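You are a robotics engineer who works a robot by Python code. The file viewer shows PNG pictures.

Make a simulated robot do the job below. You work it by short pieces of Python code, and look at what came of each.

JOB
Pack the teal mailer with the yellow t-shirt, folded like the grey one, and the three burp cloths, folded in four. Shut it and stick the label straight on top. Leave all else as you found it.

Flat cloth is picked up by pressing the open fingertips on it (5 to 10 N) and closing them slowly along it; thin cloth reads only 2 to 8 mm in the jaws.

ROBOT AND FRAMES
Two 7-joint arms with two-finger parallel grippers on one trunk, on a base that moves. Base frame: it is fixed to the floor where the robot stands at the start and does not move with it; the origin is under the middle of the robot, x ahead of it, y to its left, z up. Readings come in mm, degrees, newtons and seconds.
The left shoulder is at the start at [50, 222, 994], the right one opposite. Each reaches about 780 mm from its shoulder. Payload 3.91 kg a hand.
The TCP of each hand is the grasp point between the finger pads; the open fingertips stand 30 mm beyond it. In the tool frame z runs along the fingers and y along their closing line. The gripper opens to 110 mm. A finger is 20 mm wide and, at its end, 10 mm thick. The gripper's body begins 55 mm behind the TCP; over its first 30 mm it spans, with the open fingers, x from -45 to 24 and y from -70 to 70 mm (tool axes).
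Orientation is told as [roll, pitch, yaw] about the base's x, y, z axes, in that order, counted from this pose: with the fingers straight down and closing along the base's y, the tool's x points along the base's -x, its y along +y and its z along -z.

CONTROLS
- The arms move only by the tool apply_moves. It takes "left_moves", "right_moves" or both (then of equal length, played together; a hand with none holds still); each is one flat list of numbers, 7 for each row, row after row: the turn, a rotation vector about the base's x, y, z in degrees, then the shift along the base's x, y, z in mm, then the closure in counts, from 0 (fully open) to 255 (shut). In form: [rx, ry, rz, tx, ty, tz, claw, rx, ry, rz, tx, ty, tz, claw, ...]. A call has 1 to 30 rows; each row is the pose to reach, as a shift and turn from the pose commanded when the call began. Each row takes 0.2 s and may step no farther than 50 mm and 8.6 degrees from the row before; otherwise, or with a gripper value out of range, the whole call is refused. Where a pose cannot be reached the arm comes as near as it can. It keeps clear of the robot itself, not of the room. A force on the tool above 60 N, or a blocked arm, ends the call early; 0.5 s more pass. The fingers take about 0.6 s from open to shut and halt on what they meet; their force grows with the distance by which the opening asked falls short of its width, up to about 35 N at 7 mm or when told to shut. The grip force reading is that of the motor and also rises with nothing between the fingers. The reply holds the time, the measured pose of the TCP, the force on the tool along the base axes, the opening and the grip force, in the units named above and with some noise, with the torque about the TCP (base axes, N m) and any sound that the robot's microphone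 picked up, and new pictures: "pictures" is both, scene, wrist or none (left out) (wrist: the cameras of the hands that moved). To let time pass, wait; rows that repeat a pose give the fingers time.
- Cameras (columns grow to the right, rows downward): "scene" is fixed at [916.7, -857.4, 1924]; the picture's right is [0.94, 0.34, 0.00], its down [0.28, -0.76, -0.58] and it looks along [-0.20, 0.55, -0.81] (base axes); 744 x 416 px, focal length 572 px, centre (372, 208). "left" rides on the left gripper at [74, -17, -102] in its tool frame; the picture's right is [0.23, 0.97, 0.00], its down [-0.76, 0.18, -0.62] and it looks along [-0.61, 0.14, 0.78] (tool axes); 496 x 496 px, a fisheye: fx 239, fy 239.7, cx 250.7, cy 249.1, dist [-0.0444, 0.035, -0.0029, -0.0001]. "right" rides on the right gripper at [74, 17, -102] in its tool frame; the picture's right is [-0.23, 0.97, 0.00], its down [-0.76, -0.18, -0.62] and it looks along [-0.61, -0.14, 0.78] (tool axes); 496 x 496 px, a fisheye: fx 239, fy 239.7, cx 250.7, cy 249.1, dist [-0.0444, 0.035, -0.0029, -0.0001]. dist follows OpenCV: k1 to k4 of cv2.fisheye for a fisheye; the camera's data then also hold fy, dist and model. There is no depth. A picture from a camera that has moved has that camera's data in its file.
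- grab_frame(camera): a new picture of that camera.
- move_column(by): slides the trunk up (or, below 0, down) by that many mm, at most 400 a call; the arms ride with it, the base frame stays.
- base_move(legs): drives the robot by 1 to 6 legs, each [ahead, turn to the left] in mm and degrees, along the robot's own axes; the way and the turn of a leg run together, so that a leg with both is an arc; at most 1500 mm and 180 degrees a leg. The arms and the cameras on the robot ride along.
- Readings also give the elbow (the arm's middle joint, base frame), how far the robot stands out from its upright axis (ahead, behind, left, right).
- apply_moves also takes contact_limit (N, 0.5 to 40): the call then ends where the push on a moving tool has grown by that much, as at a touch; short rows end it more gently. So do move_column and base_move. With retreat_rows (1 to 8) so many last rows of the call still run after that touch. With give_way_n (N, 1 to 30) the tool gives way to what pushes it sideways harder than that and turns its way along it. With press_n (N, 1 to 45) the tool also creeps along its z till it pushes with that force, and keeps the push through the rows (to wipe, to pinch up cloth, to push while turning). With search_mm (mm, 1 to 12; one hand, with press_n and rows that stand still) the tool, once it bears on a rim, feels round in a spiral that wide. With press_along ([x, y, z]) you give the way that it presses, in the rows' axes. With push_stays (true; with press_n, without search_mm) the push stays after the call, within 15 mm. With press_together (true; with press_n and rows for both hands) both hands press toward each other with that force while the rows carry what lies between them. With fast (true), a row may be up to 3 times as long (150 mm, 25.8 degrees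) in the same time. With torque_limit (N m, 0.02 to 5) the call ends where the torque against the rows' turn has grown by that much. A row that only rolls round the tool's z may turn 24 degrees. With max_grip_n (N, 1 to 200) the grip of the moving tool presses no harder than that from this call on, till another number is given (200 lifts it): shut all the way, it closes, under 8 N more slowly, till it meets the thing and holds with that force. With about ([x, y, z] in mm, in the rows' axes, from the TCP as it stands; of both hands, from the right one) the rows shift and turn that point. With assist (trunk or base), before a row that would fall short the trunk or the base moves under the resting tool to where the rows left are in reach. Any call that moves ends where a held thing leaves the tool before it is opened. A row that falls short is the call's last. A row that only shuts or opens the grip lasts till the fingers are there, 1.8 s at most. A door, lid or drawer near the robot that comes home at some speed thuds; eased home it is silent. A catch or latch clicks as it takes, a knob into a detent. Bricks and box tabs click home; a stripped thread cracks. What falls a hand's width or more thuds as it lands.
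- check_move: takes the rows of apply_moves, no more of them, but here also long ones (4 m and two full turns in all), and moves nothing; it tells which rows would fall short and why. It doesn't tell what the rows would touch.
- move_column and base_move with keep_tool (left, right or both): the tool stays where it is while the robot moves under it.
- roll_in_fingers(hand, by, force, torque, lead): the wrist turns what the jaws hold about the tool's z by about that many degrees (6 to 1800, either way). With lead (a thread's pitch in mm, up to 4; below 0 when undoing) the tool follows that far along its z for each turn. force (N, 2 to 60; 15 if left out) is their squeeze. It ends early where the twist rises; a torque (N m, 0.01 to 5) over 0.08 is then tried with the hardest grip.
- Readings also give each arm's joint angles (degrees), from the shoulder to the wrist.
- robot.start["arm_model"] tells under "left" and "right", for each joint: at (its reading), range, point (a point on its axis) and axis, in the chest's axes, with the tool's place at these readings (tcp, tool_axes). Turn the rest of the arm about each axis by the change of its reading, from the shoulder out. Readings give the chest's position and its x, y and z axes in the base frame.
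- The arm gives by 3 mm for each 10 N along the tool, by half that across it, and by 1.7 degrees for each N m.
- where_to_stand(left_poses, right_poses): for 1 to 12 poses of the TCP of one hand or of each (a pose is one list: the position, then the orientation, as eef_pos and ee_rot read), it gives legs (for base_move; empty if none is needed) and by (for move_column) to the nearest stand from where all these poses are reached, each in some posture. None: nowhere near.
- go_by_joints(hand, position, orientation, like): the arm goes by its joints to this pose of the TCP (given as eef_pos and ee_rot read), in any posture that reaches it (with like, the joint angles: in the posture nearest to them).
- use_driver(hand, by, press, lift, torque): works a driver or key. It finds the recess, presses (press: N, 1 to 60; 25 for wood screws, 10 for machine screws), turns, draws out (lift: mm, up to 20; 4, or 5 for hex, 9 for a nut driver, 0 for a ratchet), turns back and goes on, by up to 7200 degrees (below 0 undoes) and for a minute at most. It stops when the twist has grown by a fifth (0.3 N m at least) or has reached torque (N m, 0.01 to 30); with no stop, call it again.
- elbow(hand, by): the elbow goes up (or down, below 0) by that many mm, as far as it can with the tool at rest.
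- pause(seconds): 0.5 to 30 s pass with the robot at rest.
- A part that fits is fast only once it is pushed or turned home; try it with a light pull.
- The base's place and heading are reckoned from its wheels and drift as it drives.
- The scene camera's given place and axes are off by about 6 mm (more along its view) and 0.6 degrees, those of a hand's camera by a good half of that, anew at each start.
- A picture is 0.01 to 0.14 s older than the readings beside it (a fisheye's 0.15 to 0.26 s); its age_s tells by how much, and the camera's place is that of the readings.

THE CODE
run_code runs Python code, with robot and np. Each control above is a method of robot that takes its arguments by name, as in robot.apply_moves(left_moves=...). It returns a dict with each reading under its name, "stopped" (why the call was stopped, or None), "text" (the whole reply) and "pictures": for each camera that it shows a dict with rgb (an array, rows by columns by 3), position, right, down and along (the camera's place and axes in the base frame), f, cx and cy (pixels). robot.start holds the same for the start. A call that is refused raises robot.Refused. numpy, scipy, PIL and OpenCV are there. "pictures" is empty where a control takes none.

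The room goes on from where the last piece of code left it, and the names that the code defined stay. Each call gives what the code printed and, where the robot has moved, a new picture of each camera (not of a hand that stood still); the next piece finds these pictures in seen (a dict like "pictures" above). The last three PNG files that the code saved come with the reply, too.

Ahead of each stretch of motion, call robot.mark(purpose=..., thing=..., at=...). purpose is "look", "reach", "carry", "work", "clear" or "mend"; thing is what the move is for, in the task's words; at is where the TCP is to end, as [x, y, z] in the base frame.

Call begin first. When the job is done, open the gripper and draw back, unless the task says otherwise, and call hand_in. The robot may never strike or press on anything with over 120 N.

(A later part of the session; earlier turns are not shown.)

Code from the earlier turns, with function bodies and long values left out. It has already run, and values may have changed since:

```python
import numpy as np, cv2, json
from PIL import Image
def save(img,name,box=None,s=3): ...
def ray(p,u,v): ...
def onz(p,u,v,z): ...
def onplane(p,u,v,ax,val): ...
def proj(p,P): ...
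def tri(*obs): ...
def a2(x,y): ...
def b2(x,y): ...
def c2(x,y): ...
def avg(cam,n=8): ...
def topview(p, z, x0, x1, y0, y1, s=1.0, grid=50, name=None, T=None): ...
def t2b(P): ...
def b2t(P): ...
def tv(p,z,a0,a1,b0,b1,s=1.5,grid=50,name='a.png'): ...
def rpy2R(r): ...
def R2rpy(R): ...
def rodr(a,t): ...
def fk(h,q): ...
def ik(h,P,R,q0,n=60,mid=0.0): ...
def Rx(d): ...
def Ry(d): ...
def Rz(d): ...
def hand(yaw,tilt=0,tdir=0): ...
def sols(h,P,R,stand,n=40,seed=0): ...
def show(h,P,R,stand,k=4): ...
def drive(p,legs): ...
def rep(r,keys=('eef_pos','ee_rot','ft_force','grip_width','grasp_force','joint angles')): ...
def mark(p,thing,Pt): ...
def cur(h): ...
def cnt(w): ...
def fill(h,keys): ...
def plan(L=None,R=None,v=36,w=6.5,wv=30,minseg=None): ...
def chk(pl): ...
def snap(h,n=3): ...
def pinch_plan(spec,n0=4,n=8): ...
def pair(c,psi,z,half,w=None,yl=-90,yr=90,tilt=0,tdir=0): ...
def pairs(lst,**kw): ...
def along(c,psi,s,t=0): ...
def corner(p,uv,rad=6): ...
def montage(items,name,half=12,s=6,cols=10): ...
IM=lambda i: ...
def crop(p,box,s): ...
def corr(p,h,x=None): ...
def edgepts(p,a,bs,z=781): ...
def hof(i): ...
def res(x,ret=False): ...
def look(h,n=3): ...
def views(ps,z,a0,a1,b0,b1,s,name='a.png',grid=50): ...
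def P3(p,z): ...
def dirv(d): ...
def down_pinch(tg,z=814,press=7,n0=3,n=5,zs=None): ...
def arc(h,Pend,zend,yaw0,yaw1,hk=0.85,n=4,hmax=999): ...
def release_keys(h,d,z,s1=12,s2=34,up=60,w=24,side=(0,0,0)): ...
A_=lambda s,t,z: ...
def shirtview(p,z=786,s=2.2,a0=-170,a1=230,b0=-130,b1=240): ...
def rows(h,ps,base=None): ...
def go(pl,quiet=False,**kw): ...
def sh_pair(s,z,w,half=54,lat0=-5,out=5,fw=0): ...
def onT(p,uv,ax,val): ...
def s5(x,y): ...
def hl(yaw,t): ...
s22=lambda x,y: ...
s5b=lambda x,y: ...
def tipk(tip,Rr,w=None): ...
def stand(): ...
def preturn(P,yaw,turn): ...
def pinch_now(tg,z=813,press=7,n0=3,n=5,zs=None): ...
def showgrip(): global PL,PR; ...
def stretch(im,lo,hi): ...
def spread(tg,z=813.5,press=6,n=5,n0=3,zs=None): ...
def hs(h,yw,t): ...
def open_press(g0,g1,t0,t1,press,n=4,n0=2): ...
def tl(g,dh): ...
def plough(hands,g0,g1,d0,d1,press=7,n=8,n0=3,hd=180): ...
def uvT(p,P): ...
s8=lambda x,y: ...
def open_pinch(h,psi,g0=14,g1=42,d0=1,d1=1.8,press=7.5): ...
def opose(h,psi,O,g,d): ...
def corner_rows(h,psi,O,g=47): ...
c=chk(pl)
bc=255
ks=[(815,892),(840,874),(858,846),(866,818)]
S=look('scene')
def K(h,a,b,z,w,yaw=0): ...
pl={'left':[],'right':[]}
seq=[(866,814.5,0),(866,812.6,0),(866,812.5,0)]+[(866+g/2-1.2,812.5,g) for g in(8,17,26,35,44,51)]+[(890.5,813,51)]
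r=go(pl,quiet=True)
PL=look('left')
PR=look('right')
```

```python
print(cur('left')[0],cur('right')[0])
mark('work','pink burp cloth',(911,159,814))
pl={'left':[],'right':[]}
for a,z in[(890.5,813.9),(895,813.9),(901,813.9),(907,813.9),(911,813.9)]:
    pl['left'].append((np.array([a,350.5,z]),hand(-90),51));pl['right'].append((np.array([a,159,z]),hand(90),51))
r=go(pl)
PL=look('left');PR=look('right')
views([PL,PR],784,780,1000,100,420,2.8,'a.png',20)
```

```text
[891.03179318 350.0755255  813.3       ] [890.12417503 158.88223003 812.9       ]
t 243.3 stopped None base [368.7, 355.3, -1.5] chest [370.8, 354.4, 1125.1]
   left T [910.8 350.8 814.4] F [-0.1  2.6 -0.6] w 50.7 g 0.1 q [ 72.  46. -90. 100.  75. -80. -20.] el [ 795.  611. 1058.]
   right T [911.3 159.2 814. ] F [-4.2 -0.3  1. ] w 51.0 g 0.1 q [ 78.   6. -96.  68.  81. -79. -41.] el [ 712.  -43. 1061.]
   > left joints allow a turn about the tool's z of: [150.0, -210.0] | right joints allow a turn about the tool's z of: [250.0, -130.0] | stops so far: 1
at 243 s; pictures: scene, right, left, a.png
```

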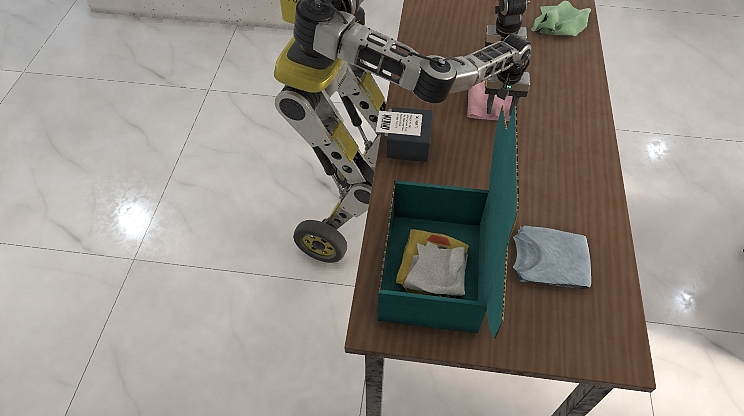

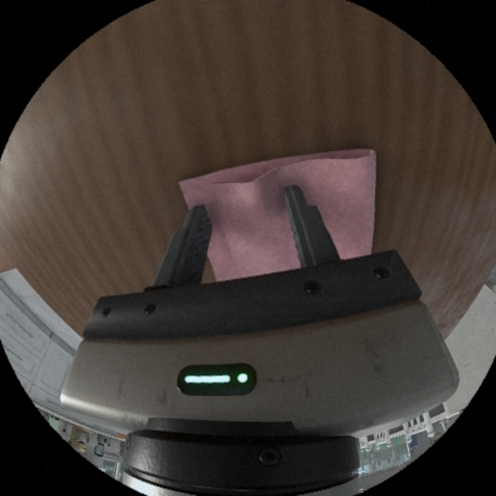

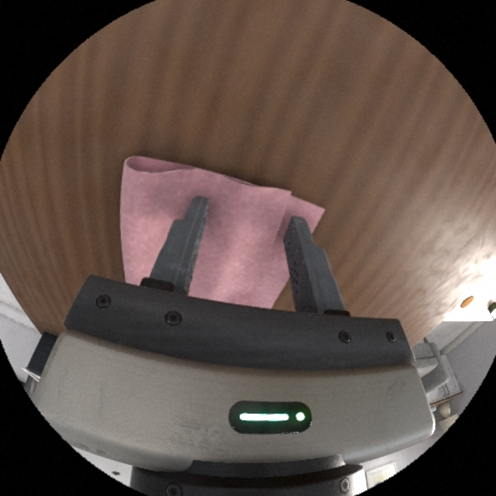

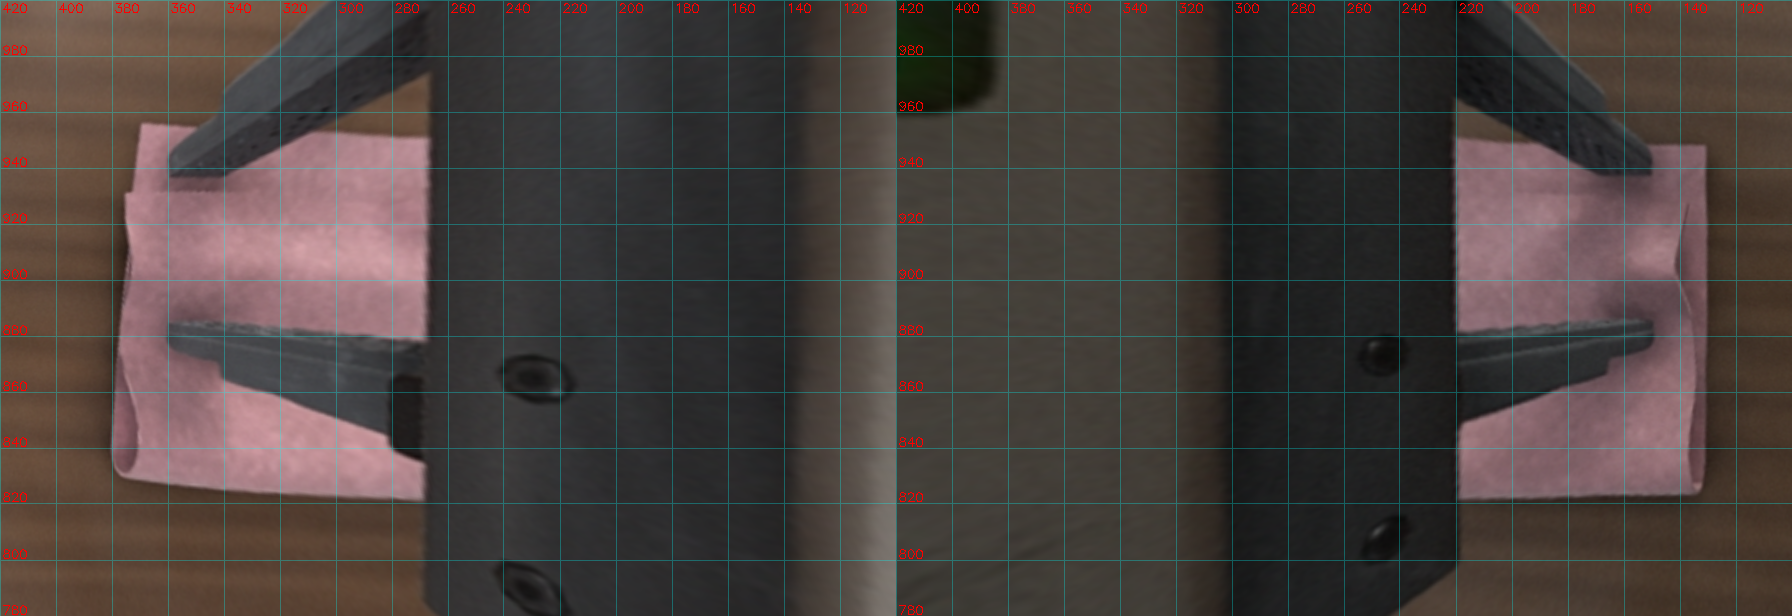

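```python
mark('work','pink burp cloth',(925,159,813))
OL=np.array([948.,350.5,0]);OR=np.array([941.5,159,0])
pl={'left':[opose('left',0,OL+[-5,0,785],56,1.2),opose('left',0,OL+[0,0,783],61,2.3)],
    'right':[opose('right',0,OR+[-2,0,785],53,1.2),opose('right',0,OR+[0,0,783],56,2.3)]}
r=go(pl,quiet=True)
pl={h:[opose(h,0,O+[0,0,781.3],g0-dg*f,2.3) for f in(0,0,0,.2,.4,.6,.8,1,1)] for h,O,g0,dg in(('left',OL,61,24),('right',OR,56,17))}
r=go(pl,press_n=6)
PL=look('left');PR=look('right')
views([PL,PR],784,780,1000,100,420,2.8,'a.png',20)
```

```text
t 246.2 stopped None base [368.7, 355.3, -1.5] chest [369.9, 354.2, 1125.1]
   left T [931.3 350.3 812.4] F [-2.2  2.3  5.7] w 36.1 g 0.0 q [ 72.  43. -89.  92.  79. -81. -26.] el [ 802.  597. 1056.]
   right T [923.1 158.9 812.4] F [-5.5 -1.2  6.6] w 37.8 g 0.0 q [ 78.   2. -95.  59.  84. -81. -46.] el [ 717.  -24. 1059.]
   > left joints allow a turn about the tool's z of: [140.0, -200.0] | right joints allow a turn about the tool's z of: [220.0, -120.0] | stops so far: 1
at 246 s; pictures: scene, right, left, a.png
```

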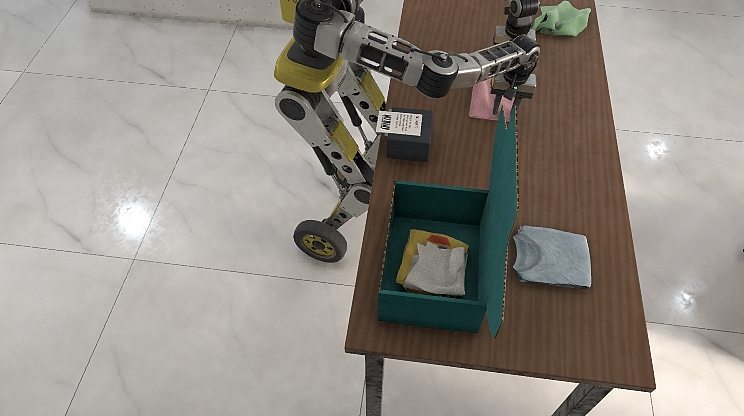

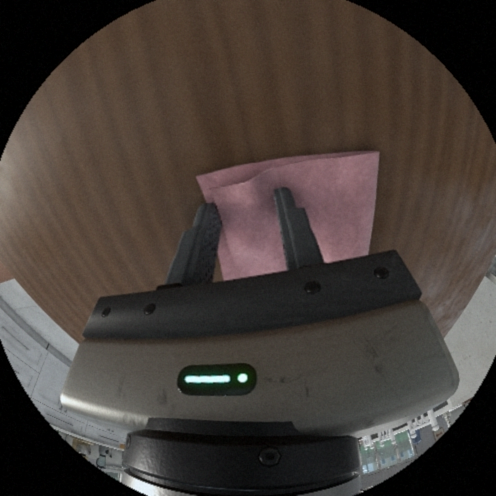

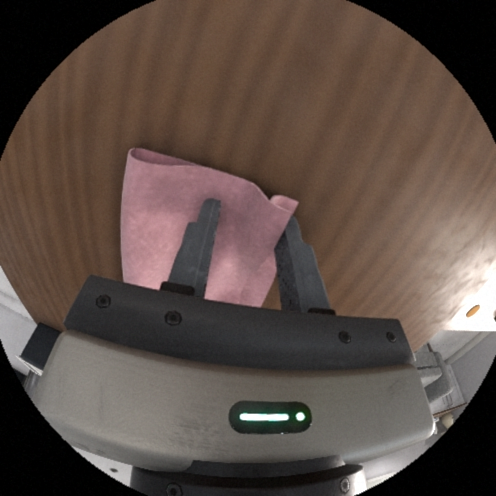

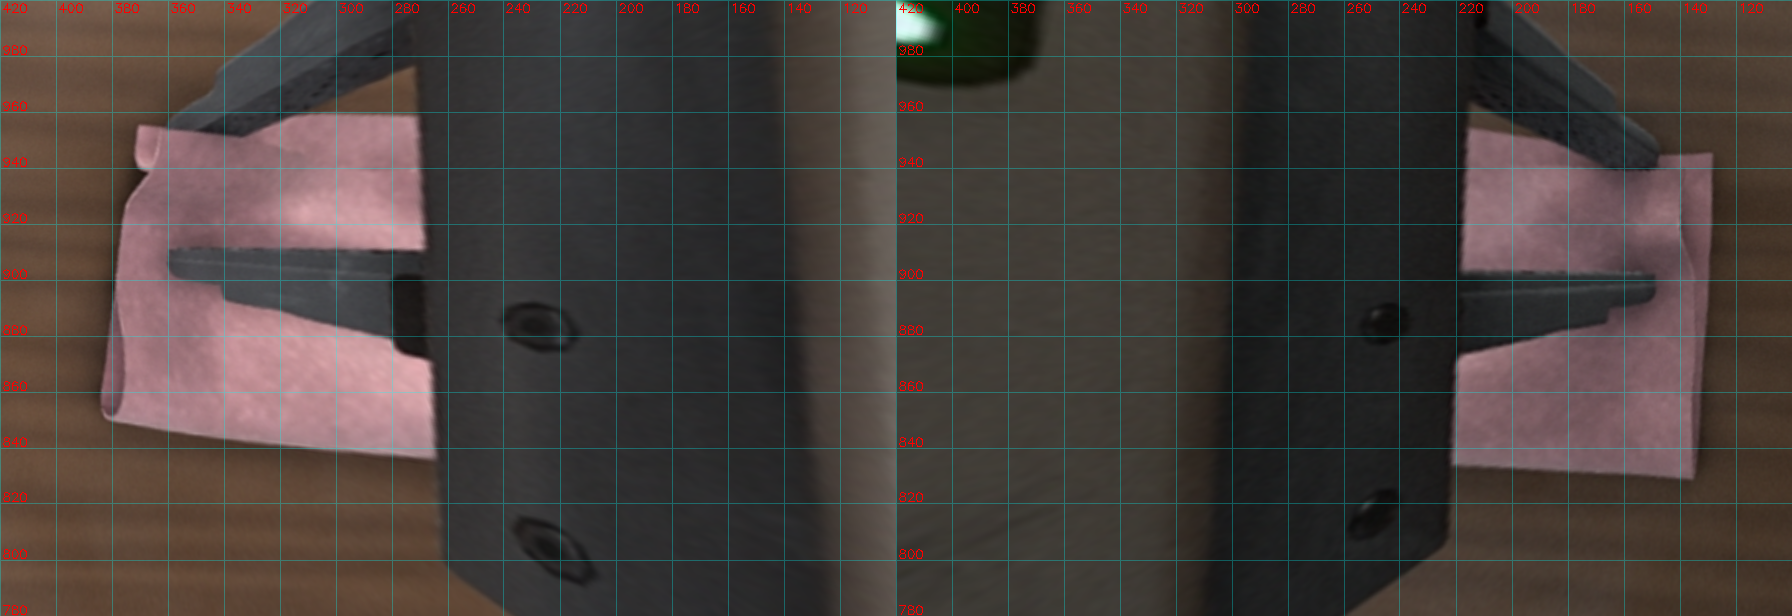

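```python
mark('reach','pink burp cloth',(893,240,865))
pl=plan(L=[((932,351,835),hand(-90),40),((940,385,880),hand(-90),44),((962,450,912),hand(-90),50)],
        R=[((922,160,835),hand(88),42),((910,190,865),hand(60),48),((895,238,866),hand(14),52)],v=34,w=7.5)
r=go(pl)
S=look('scene');PL=look('left');PR=look('right')
views([S,PL,PR],784,780,1000,100,420,2,'a.png',20)
```

```text
t 249.6 stopped None base [368.7, 355.3, -1.5] chest [370.7, 354.4, 1125.5]
   left T [962.  450.2 911.6] F [-0.4  2.1 -0.9] w 50.1 g 0.2 q [ 82.  58. -83.  96.  86. -90. -39.] el [ 767.  662. 1102.]
   right T [895.5 238.3 866.4] F [-0.1 -1.1  0.1] w 52.9 g 0.1 q [ 81.  -4. -91.  68.  82. -86.  43.] el [ 725.    6. 1078.]
   > left joints allow a turn about the tool's z of: [130.0, -210.0] | right joints allow a turn about the tool's z of: [130.0, -210.0] | stops so far: 1
at 250 s; pictures: scene, right, left, a.png
```

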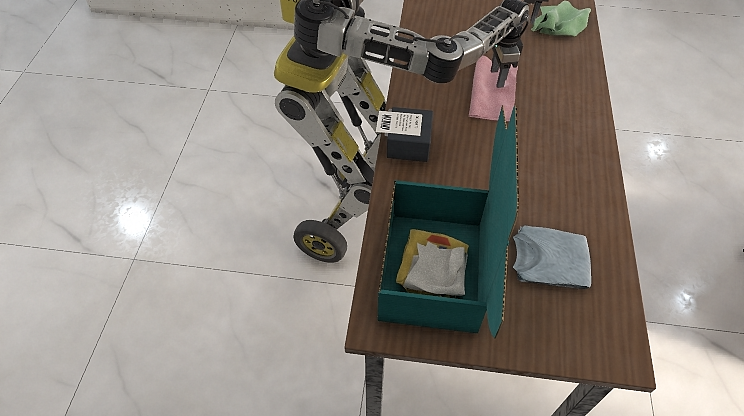

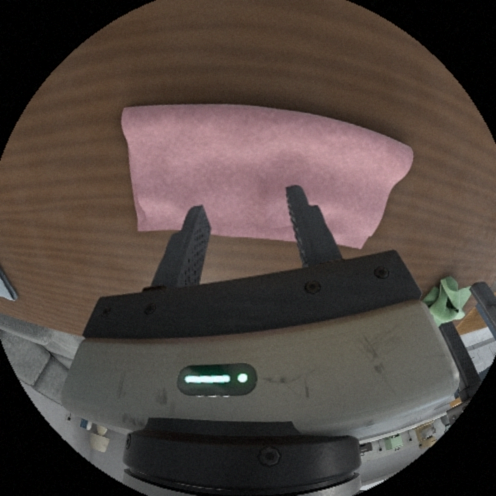

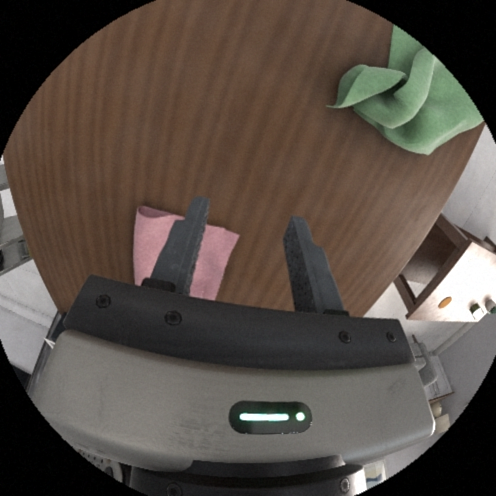

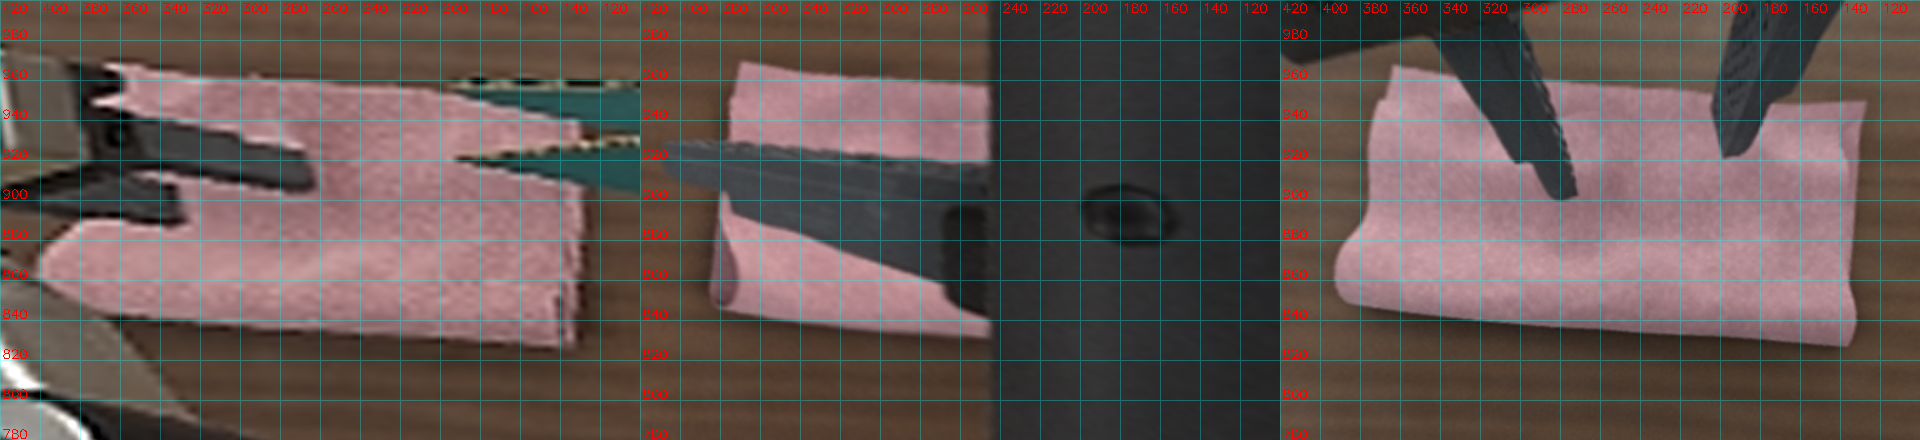

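```python
mark('reach','pink burp cloth',(893,255,813))
r=go(plan(R=[((893,252,835),hand(-1),52),((893,255,822),hand(-4.4),52),((893,255,814),)],v=25,minseg=[1,0.8,0.8]),quiet=True)
print(cur('right')[0],r['stopped'])
pl=pinch_plan({'right':(-1.5,np.zeros(3))},3,8);pl['right'].append(pl['right'][-1])
r=go(pl,press_n=8)
S=look('scene');PL=look('left');PR=look('right')
Image.fromarray(crop(PR,(110,60,390,290),5)).save('a.png')
Image.fromarray(crop(PL,(110,170,300,320),6)).save('b.png')
```

```text
[893.19665129 254.97645405 813.8       ] None
t 258.6 stopped None base [368.7, 355.3, -1.5] chest [370.3, 354.4, 1125.5]
   left T [961.6 450.4 911.9] F [ 0.   2.5 -0.4] w 50.1 g 0.1 q [ 82.  58. -83.  96.  86. -90. -39.] el [ 767.  662. 1102.]
   right T [893.3 255.5 812.1] F [ 1.2 -0.1  8.2] w 7.3 g 5.7 q [ 74.  -8. -93.  62.  76. -82.  61.] el [ 720.   28. 1046.]
   > right joints allow a turn about the tool's z of: [110.0, -230.0] | stops so far: 1
at 259 s; pictures: scene, right, a.png, b.png
```

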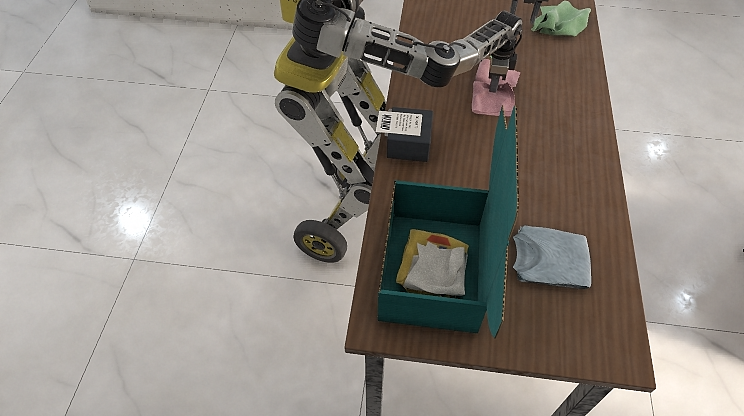

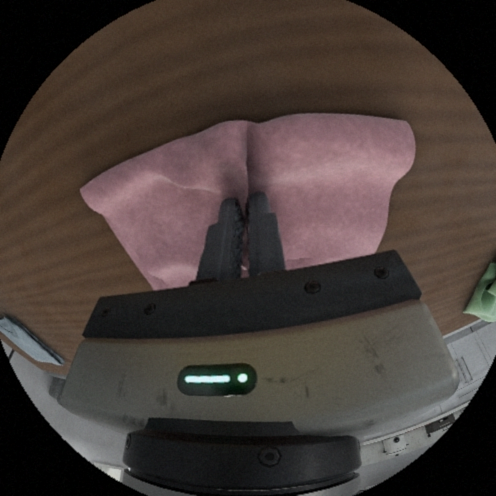

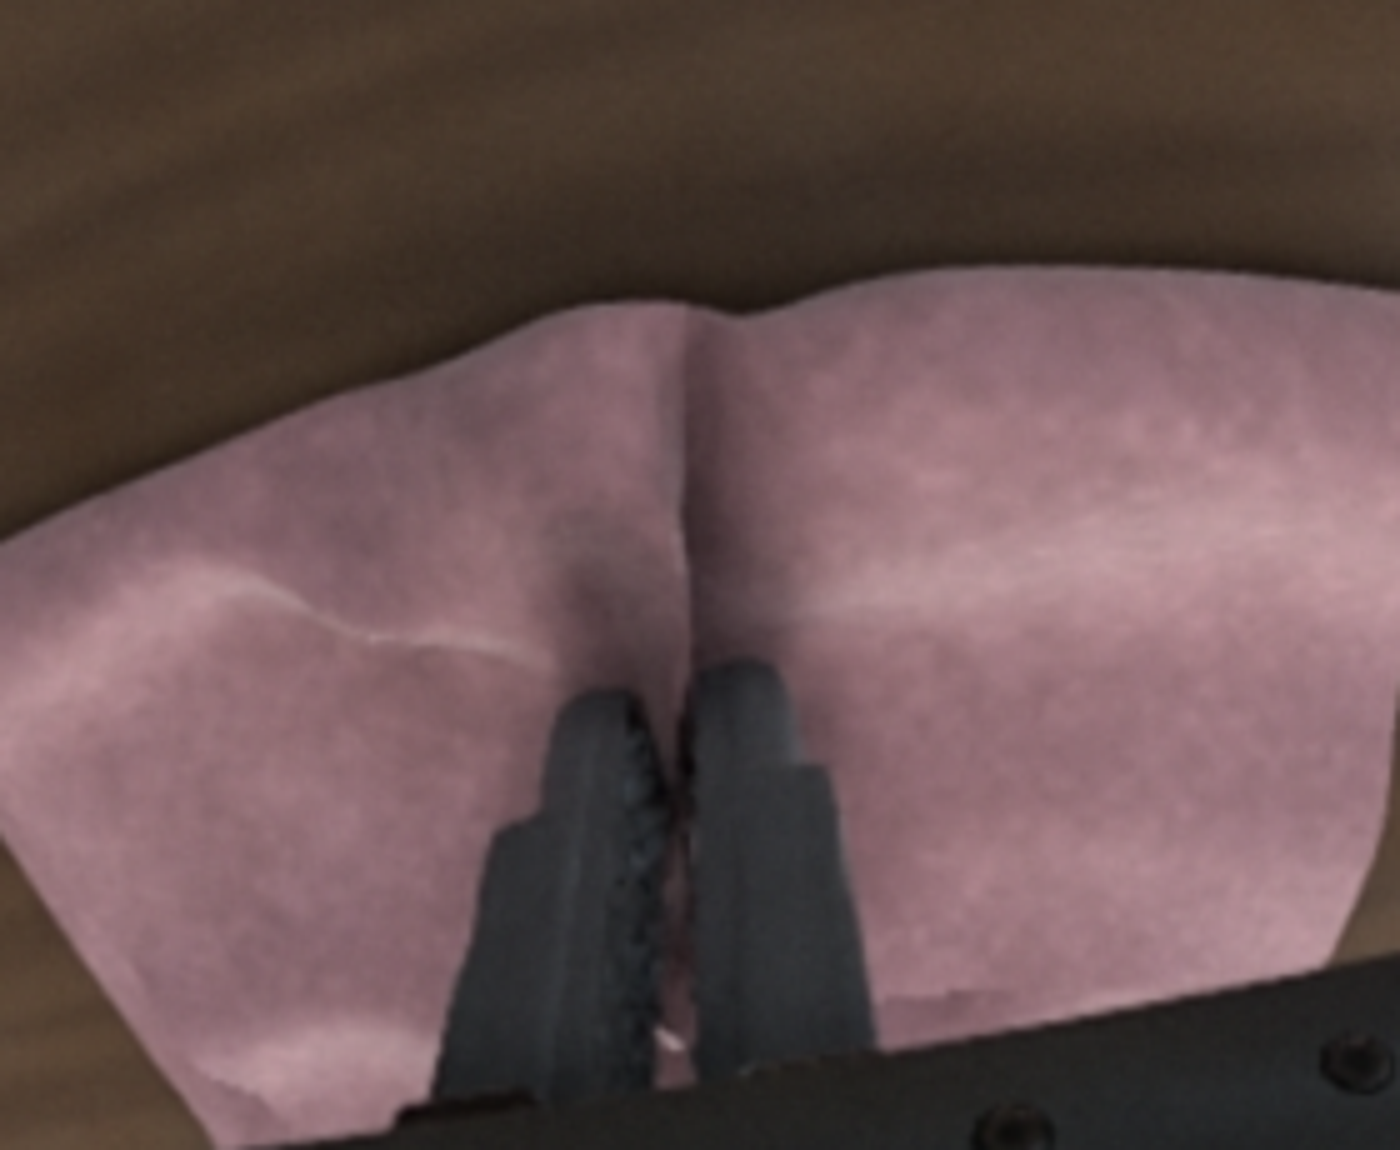

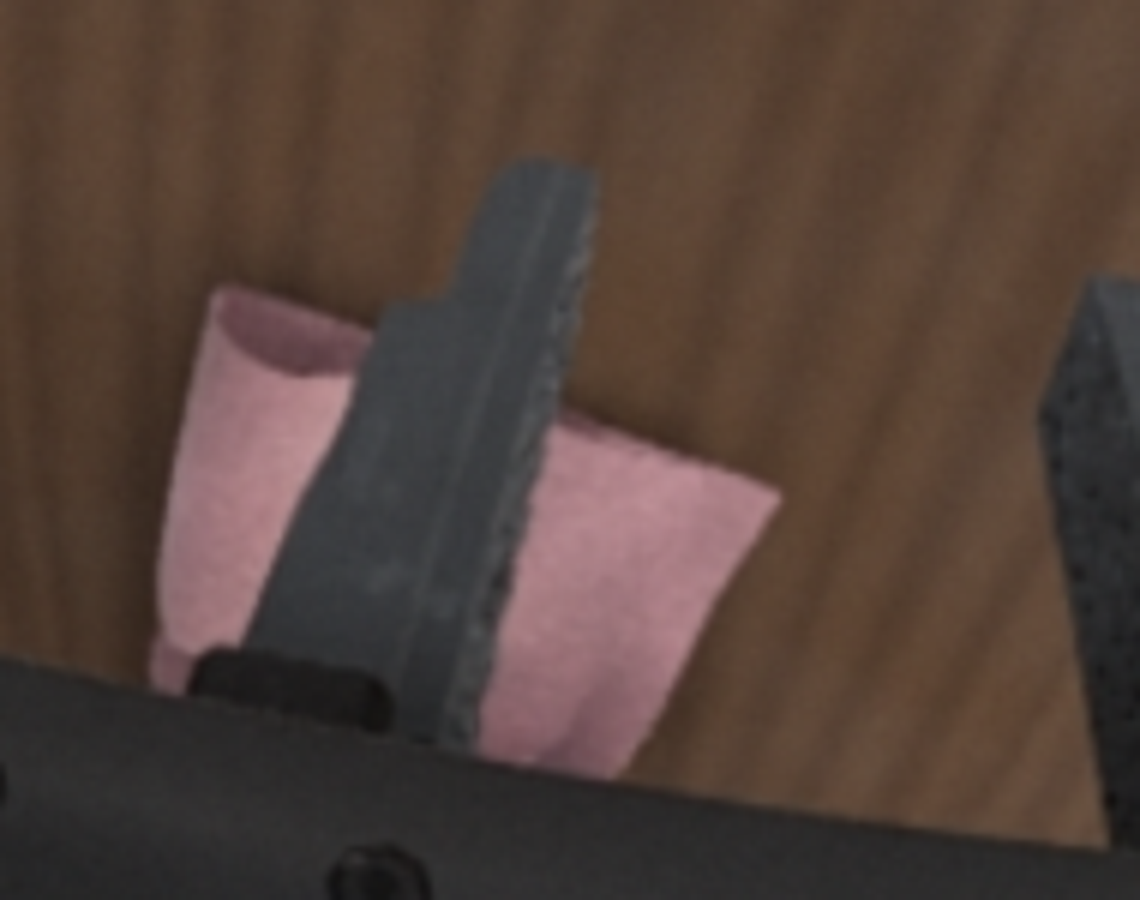

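```python
g=robot.grab_frame(camera='right');print(g['text'][:900])
views([S,PL,PR],784,780,1000,100,420,2,'a.png',20)
```

```text
taken
at 259 s; pictures: a.png
```

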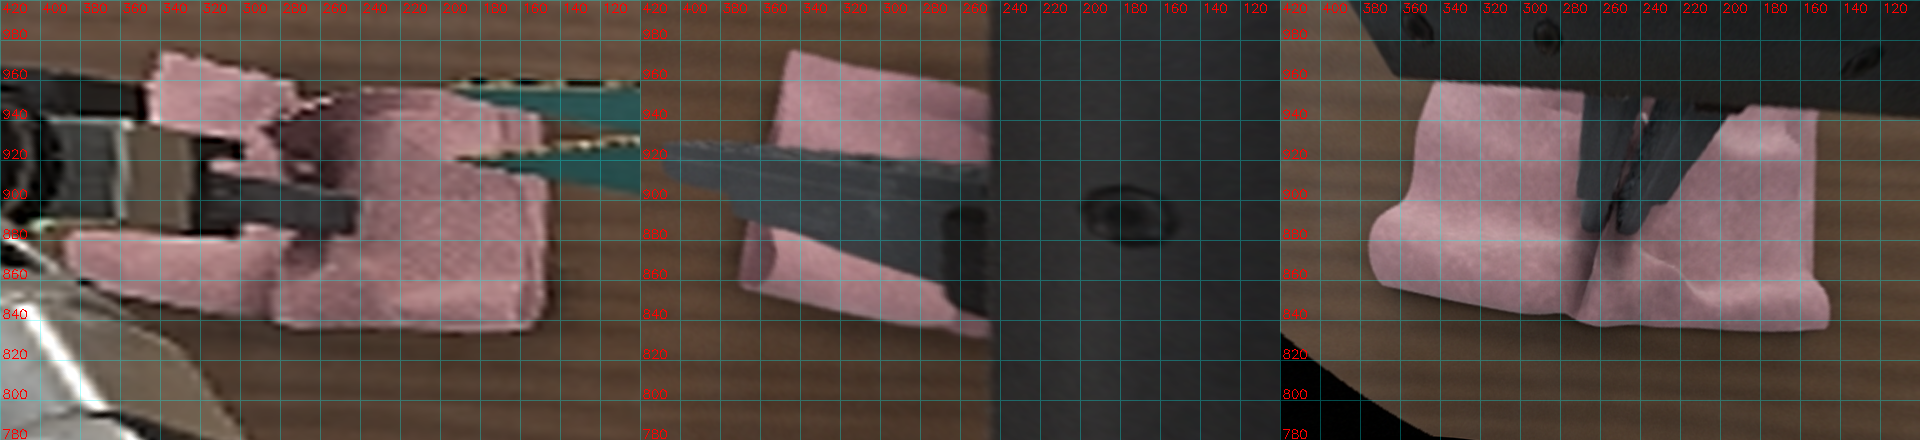

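```python
mark('carry','pink burp cloth',(756,-295,1050))
r=go({'right':[(np.array([893,255.3,z]),hand(-4.4),0) for z in(813,815,819,826)]})
if 2.8<r['right_grip_width']<8 and r['right_grasp_force']>20:
    pl=plan(R=[((882,240,900),hand(-3),0),((832,140,1000),hand(0),0),((785,-20,1054),hand(0),0),((764,-170,1064),hand(0),0),((756,-292,1056),hand(0),0)],v=40)
    c=chk(pl)
    if c.get('every row is in reach') is not None: r=go(pl)
S=look('scene',1);PR=look('right',1)
save(S['rgb'],'a.png',box=(370,130,530,340),s=5)
Image.fromarray(crop(PR,(130,60,370,290),5)).save('b.png')
```

```text
t 259.9 stopped None base [368.7, 355.3, -1.5] chest [370.8, 354.4, 1125.5]
   left T [962.  450.3 911.8] F [ 0.3  2.4 -0.1] w 50.1 g 0.0 q [ 82.  58. -83.  96.  86. -90. -39.] el [ 767.  662. 1102.]
   right T [892.9 255.  826.4] F [-0.1 -0.1 -0.9] w 2.8 g 34.9 q [ 76.  -8. -92.  62.  77. -84.  62.] el [ 722.   28. 1053.]
   > right joints allow a turn about the tool's z of: [110.0, -230.0] | stops so far: 1
at 260 s; pictures: scene, right, a.png, b.png
```

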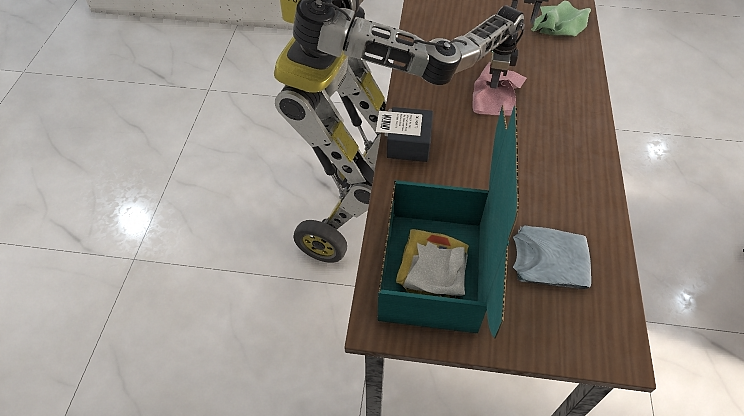

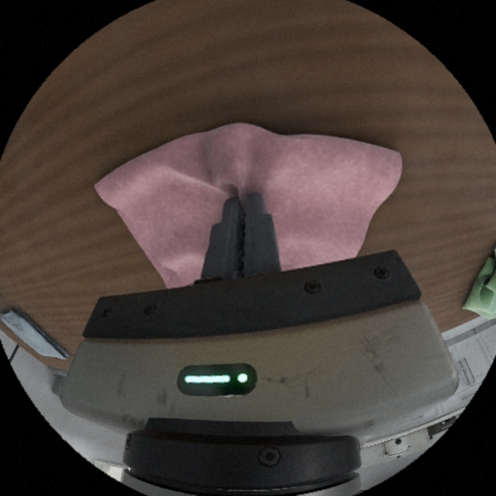

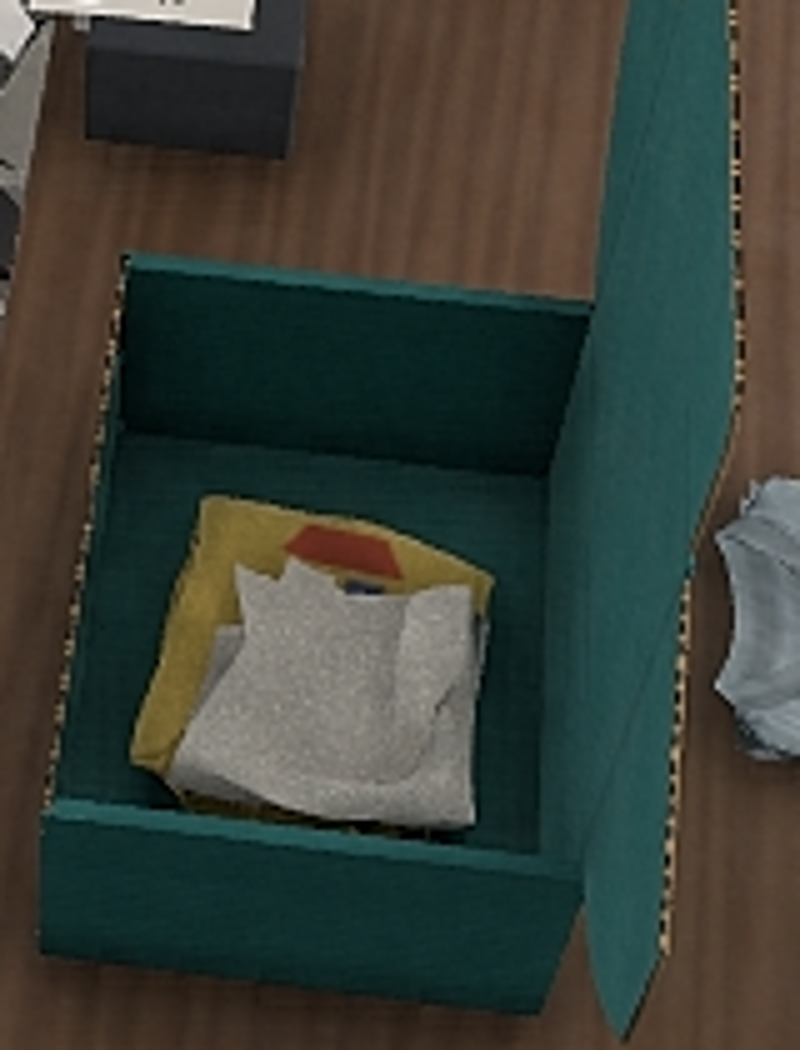

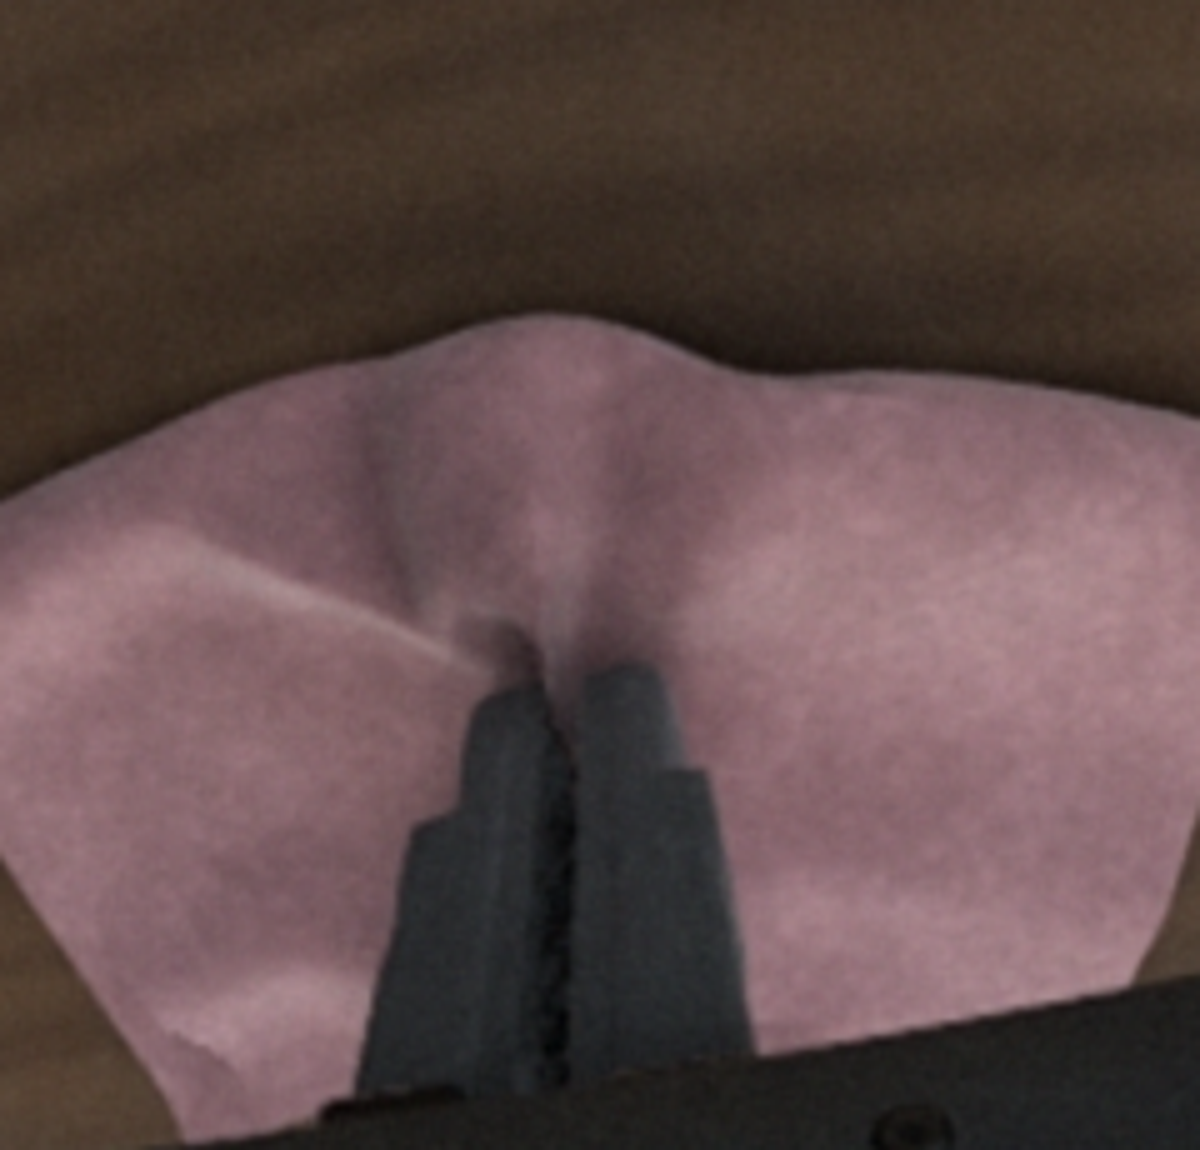

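```python
r=go(plan(R=[((890,251,862),hand(-4),0)],v=18))
S=look('scene',2);PL=look('left',2);PR=look('right',2)
save(S['rgb'],'a.png',box=(460,45,540,125),s=10)
Image.fromarray(np.hstack([crop(PL,(110,170,300,320),5),crop(PR,(140,100,360,250),5)])).save('b.png')
```

```text
t 261.2 stopped None base [368.7, 355.3, -1.5] chest [370.8, 354.4, 1125.5]
   left T [962.  450.3 911.7] F [ 0.2  2.6 -0.2] w 50.1 g 0.0 q [ 82.  58. -83.  96.  86. -90. -39.] el [ 767.  662. 1102.]
   right T [889.7 251.3 861.5] F [-1.  -0.2  0.5] w 2.8 g 34.1 q [ 79.  -5. -89.  68.  79. -88.  63.] el [ 724.   15. 1068.]
   > right joints allow a turn about the tool's z of: [110.0, -230.0] | stops so far: 1
at 261 s; pictures: scene, right, a.png
```

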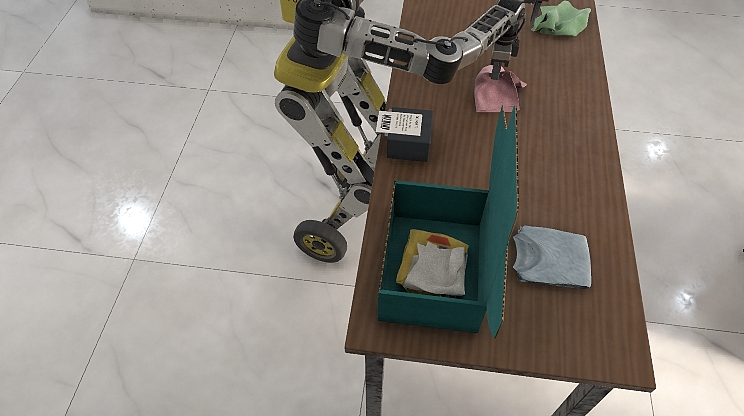

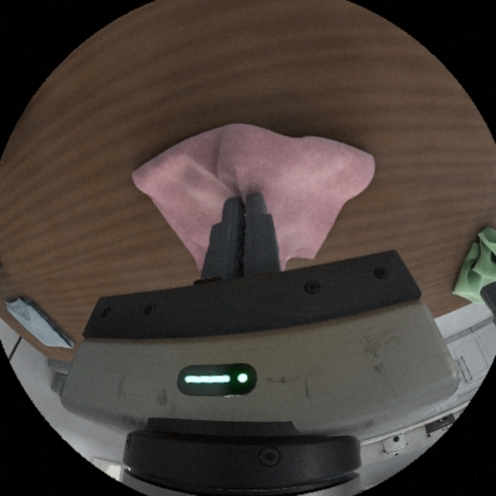

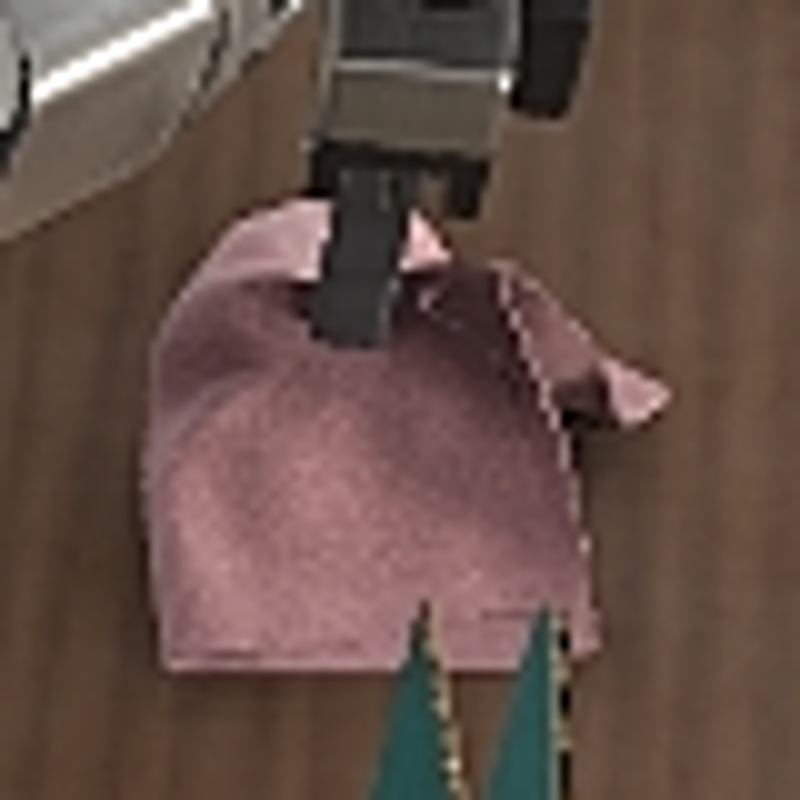

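```python
pl=plan(R=[((876,228,925),hand(-3),0),((830,135,1005),hand(0),0),((785,-20,1054),hand(0),0),((764,-170,1064),hand(0),0),((756,-288,1056),hand(0),0)],v=38)
c=chk(pl)
if c.get('every row is in reach') is not None: r=go(pl)
S=look('scene',1);PR=look('right',1)
save(S['rgb'],'c.png',box=(370,130,530,340),s=5)
Image.fromarray(crop(PR,(130,60,370,290),5)).save('d.png')
```

```text
check 18 rows: every row is in reach
t 265.3 stopped None base [368.7, 355.3, -1.5] chest [370.7, 354.4, 1125.1]
   left T [962.  450.3 911.6] F [-0.1  2.2  0.7] w 50.1 g 0.0 q [ 82.  58. -83.  96.  86. -90. -39.] el [ 767.  662. 1102.]
   right T [ 755.4 -289.1 1055.9] F [-1.6  0.6  0.5] w 2.8 g 34.6 q [  99.   69.  -78.   80.   90. -110.   -3.] el [ 487. -254. 1148.]
   > right joints allow a turn about the tool's z of: [170.0, -170.0] | stops so far: 1
at 267 s; pictures: scene, right, c.png, d.png
```

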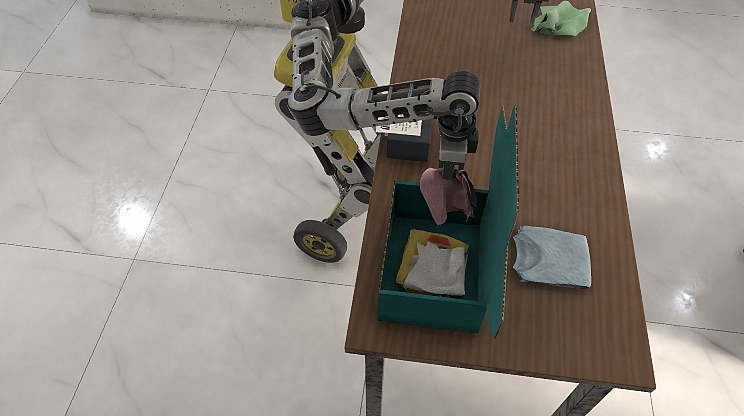

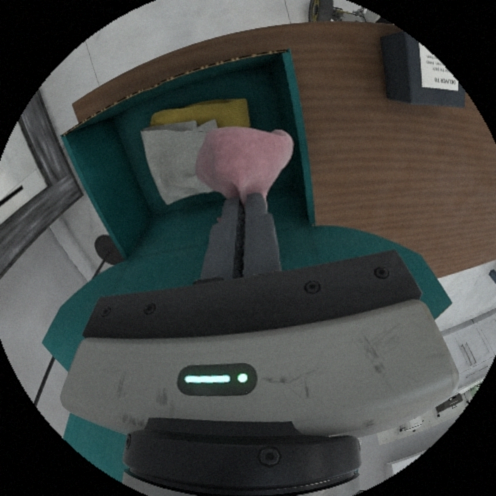

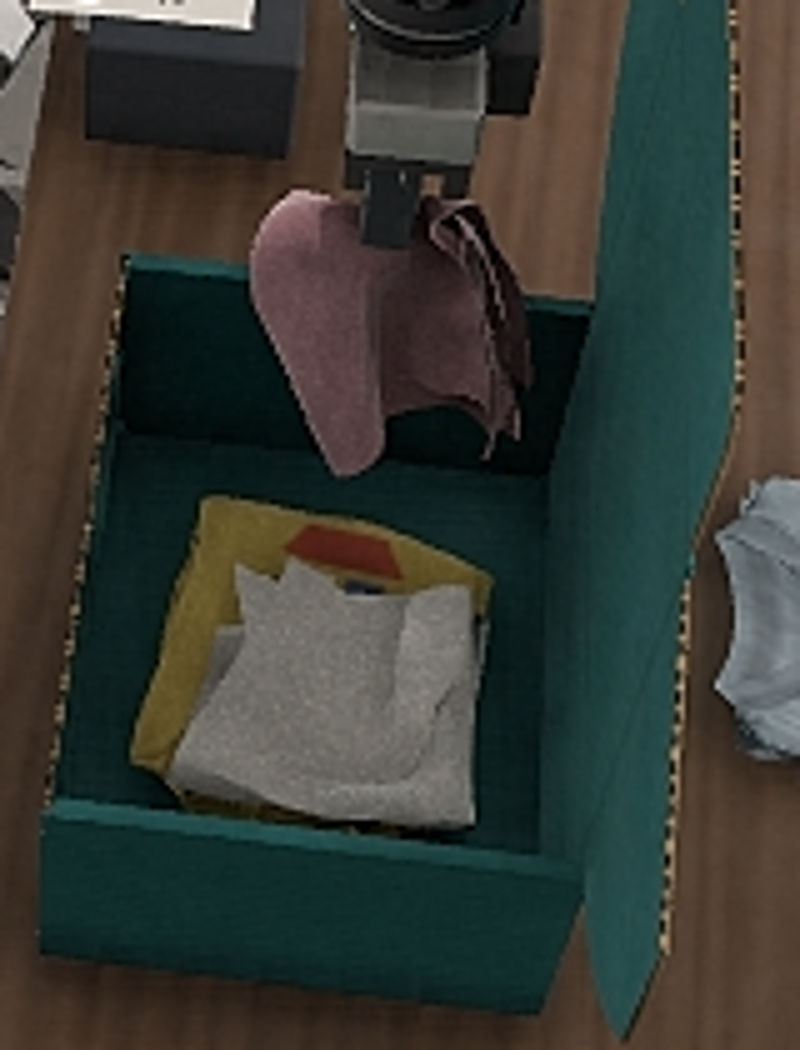

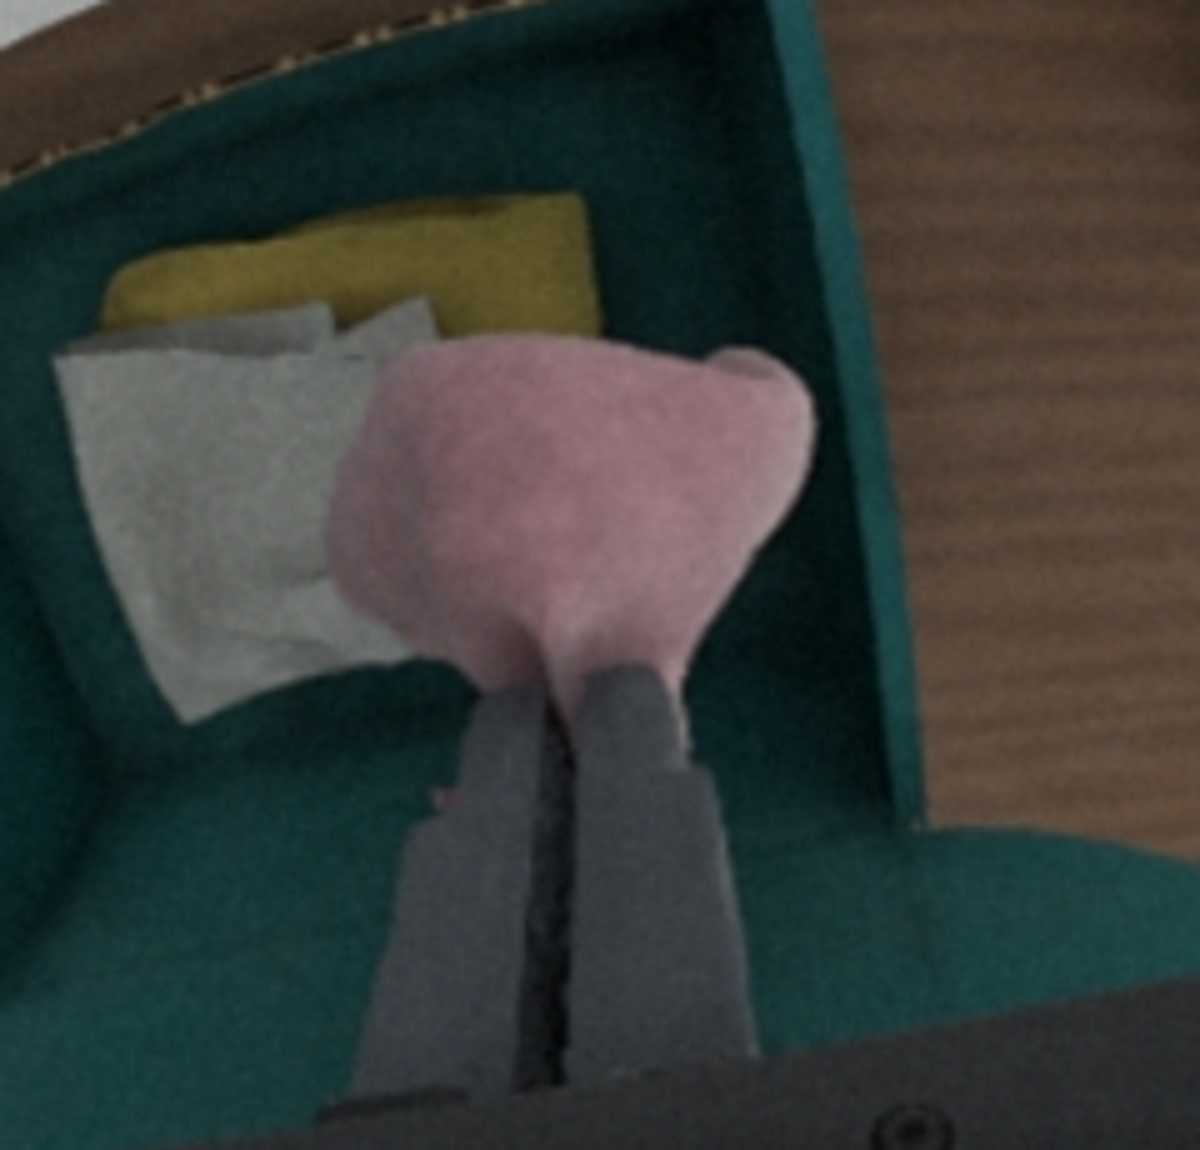

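```python
S=look('scene',3);PR=look('right',3);PL=look('left',2)
Image.fromarray(np.hstack([stretch(crop(S,(410,155,490,235),11),10,190),stretch(crop(PR,(185,110,305,230),11)[:880*0+1320][:, :][::1],10,190)[:1320][np.linspace(0,1319,880).astype(int)][:,np.linspace(0,1319,880).astype(int)]])).save('e.png')
print(b2t(PR['position']).round(), uvT(PL,(756,-289,980)))
for s_,r_ in[((439,224.4),(200,172)),((439,224.4),(197,165)),((439,224.4),(205,150)),((429,169),(292,143)),((421,181),(240,127))]:
    X,e=tri((S,*s_),(PR,*r_));print(s_,r_,b2t(X).round(),e)
for z in(930,950,970):print(z,onT(PR,(280,131),2,z),onT(PR,(293,143),2,z),onT(PR,(196,165),2,z),onT(S,(439,224.4),2,z),onT(S,(467.5,221),2,z),onT(S,(474,217),2,z),onT(S,(476,207),2,z))
```

```text
[ 685. -270. 1161.] (np.float64(127.80288585336763), np.float64(437.04016172425463))
(439, 224.4) (200, 172) [ 757. -341.  923.] [1.3, 1.3]
(439, 224.4) (197, 165) [ 753. -341.  922.] [5.5, 5.5]
(439, 224.4) (205, 150) [ 748. -331.  906.] [11.1, 11.1]
(429, 169) (292, 143) [ 726. -250.  994.] [1.5, 1.5]
(421, 181) (240, 127) [ 710. -283.  991.] [0.7, 0.7]
930 [ 730.5 -251.2  930. ] [ 745.  -240.9  930. ] [ 745.  -340.5  930. ] [ 757.8 -344.7  930. ] [ 816.9 -328.4  930. ] [ 830.3 -316.3  930. ] [ 834.  -289.3  930. ]
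950 [ 726.5 -252.8  950. ] [ 739.7 -243.4  950. ] [ 739.8 -334.3  950. ] [ 756.6 -358.7  950. ] [ 814.5 -342.7  950. ] [ 827.7 -330.9  950. ] [ 831.3 -304.5  950. ]
970 [ 722.6 -254.4  970. ] [ 734.5 -245.9  970. ] [ 734.5 -328.2  970. ] [ 755.4 -372.7  970. ] [ 812.2 -357.   970. ] [ 825.  -345.4  970. ] [ 828.6 -319.6  970. ]
at 267 s; pictures: e.png
```

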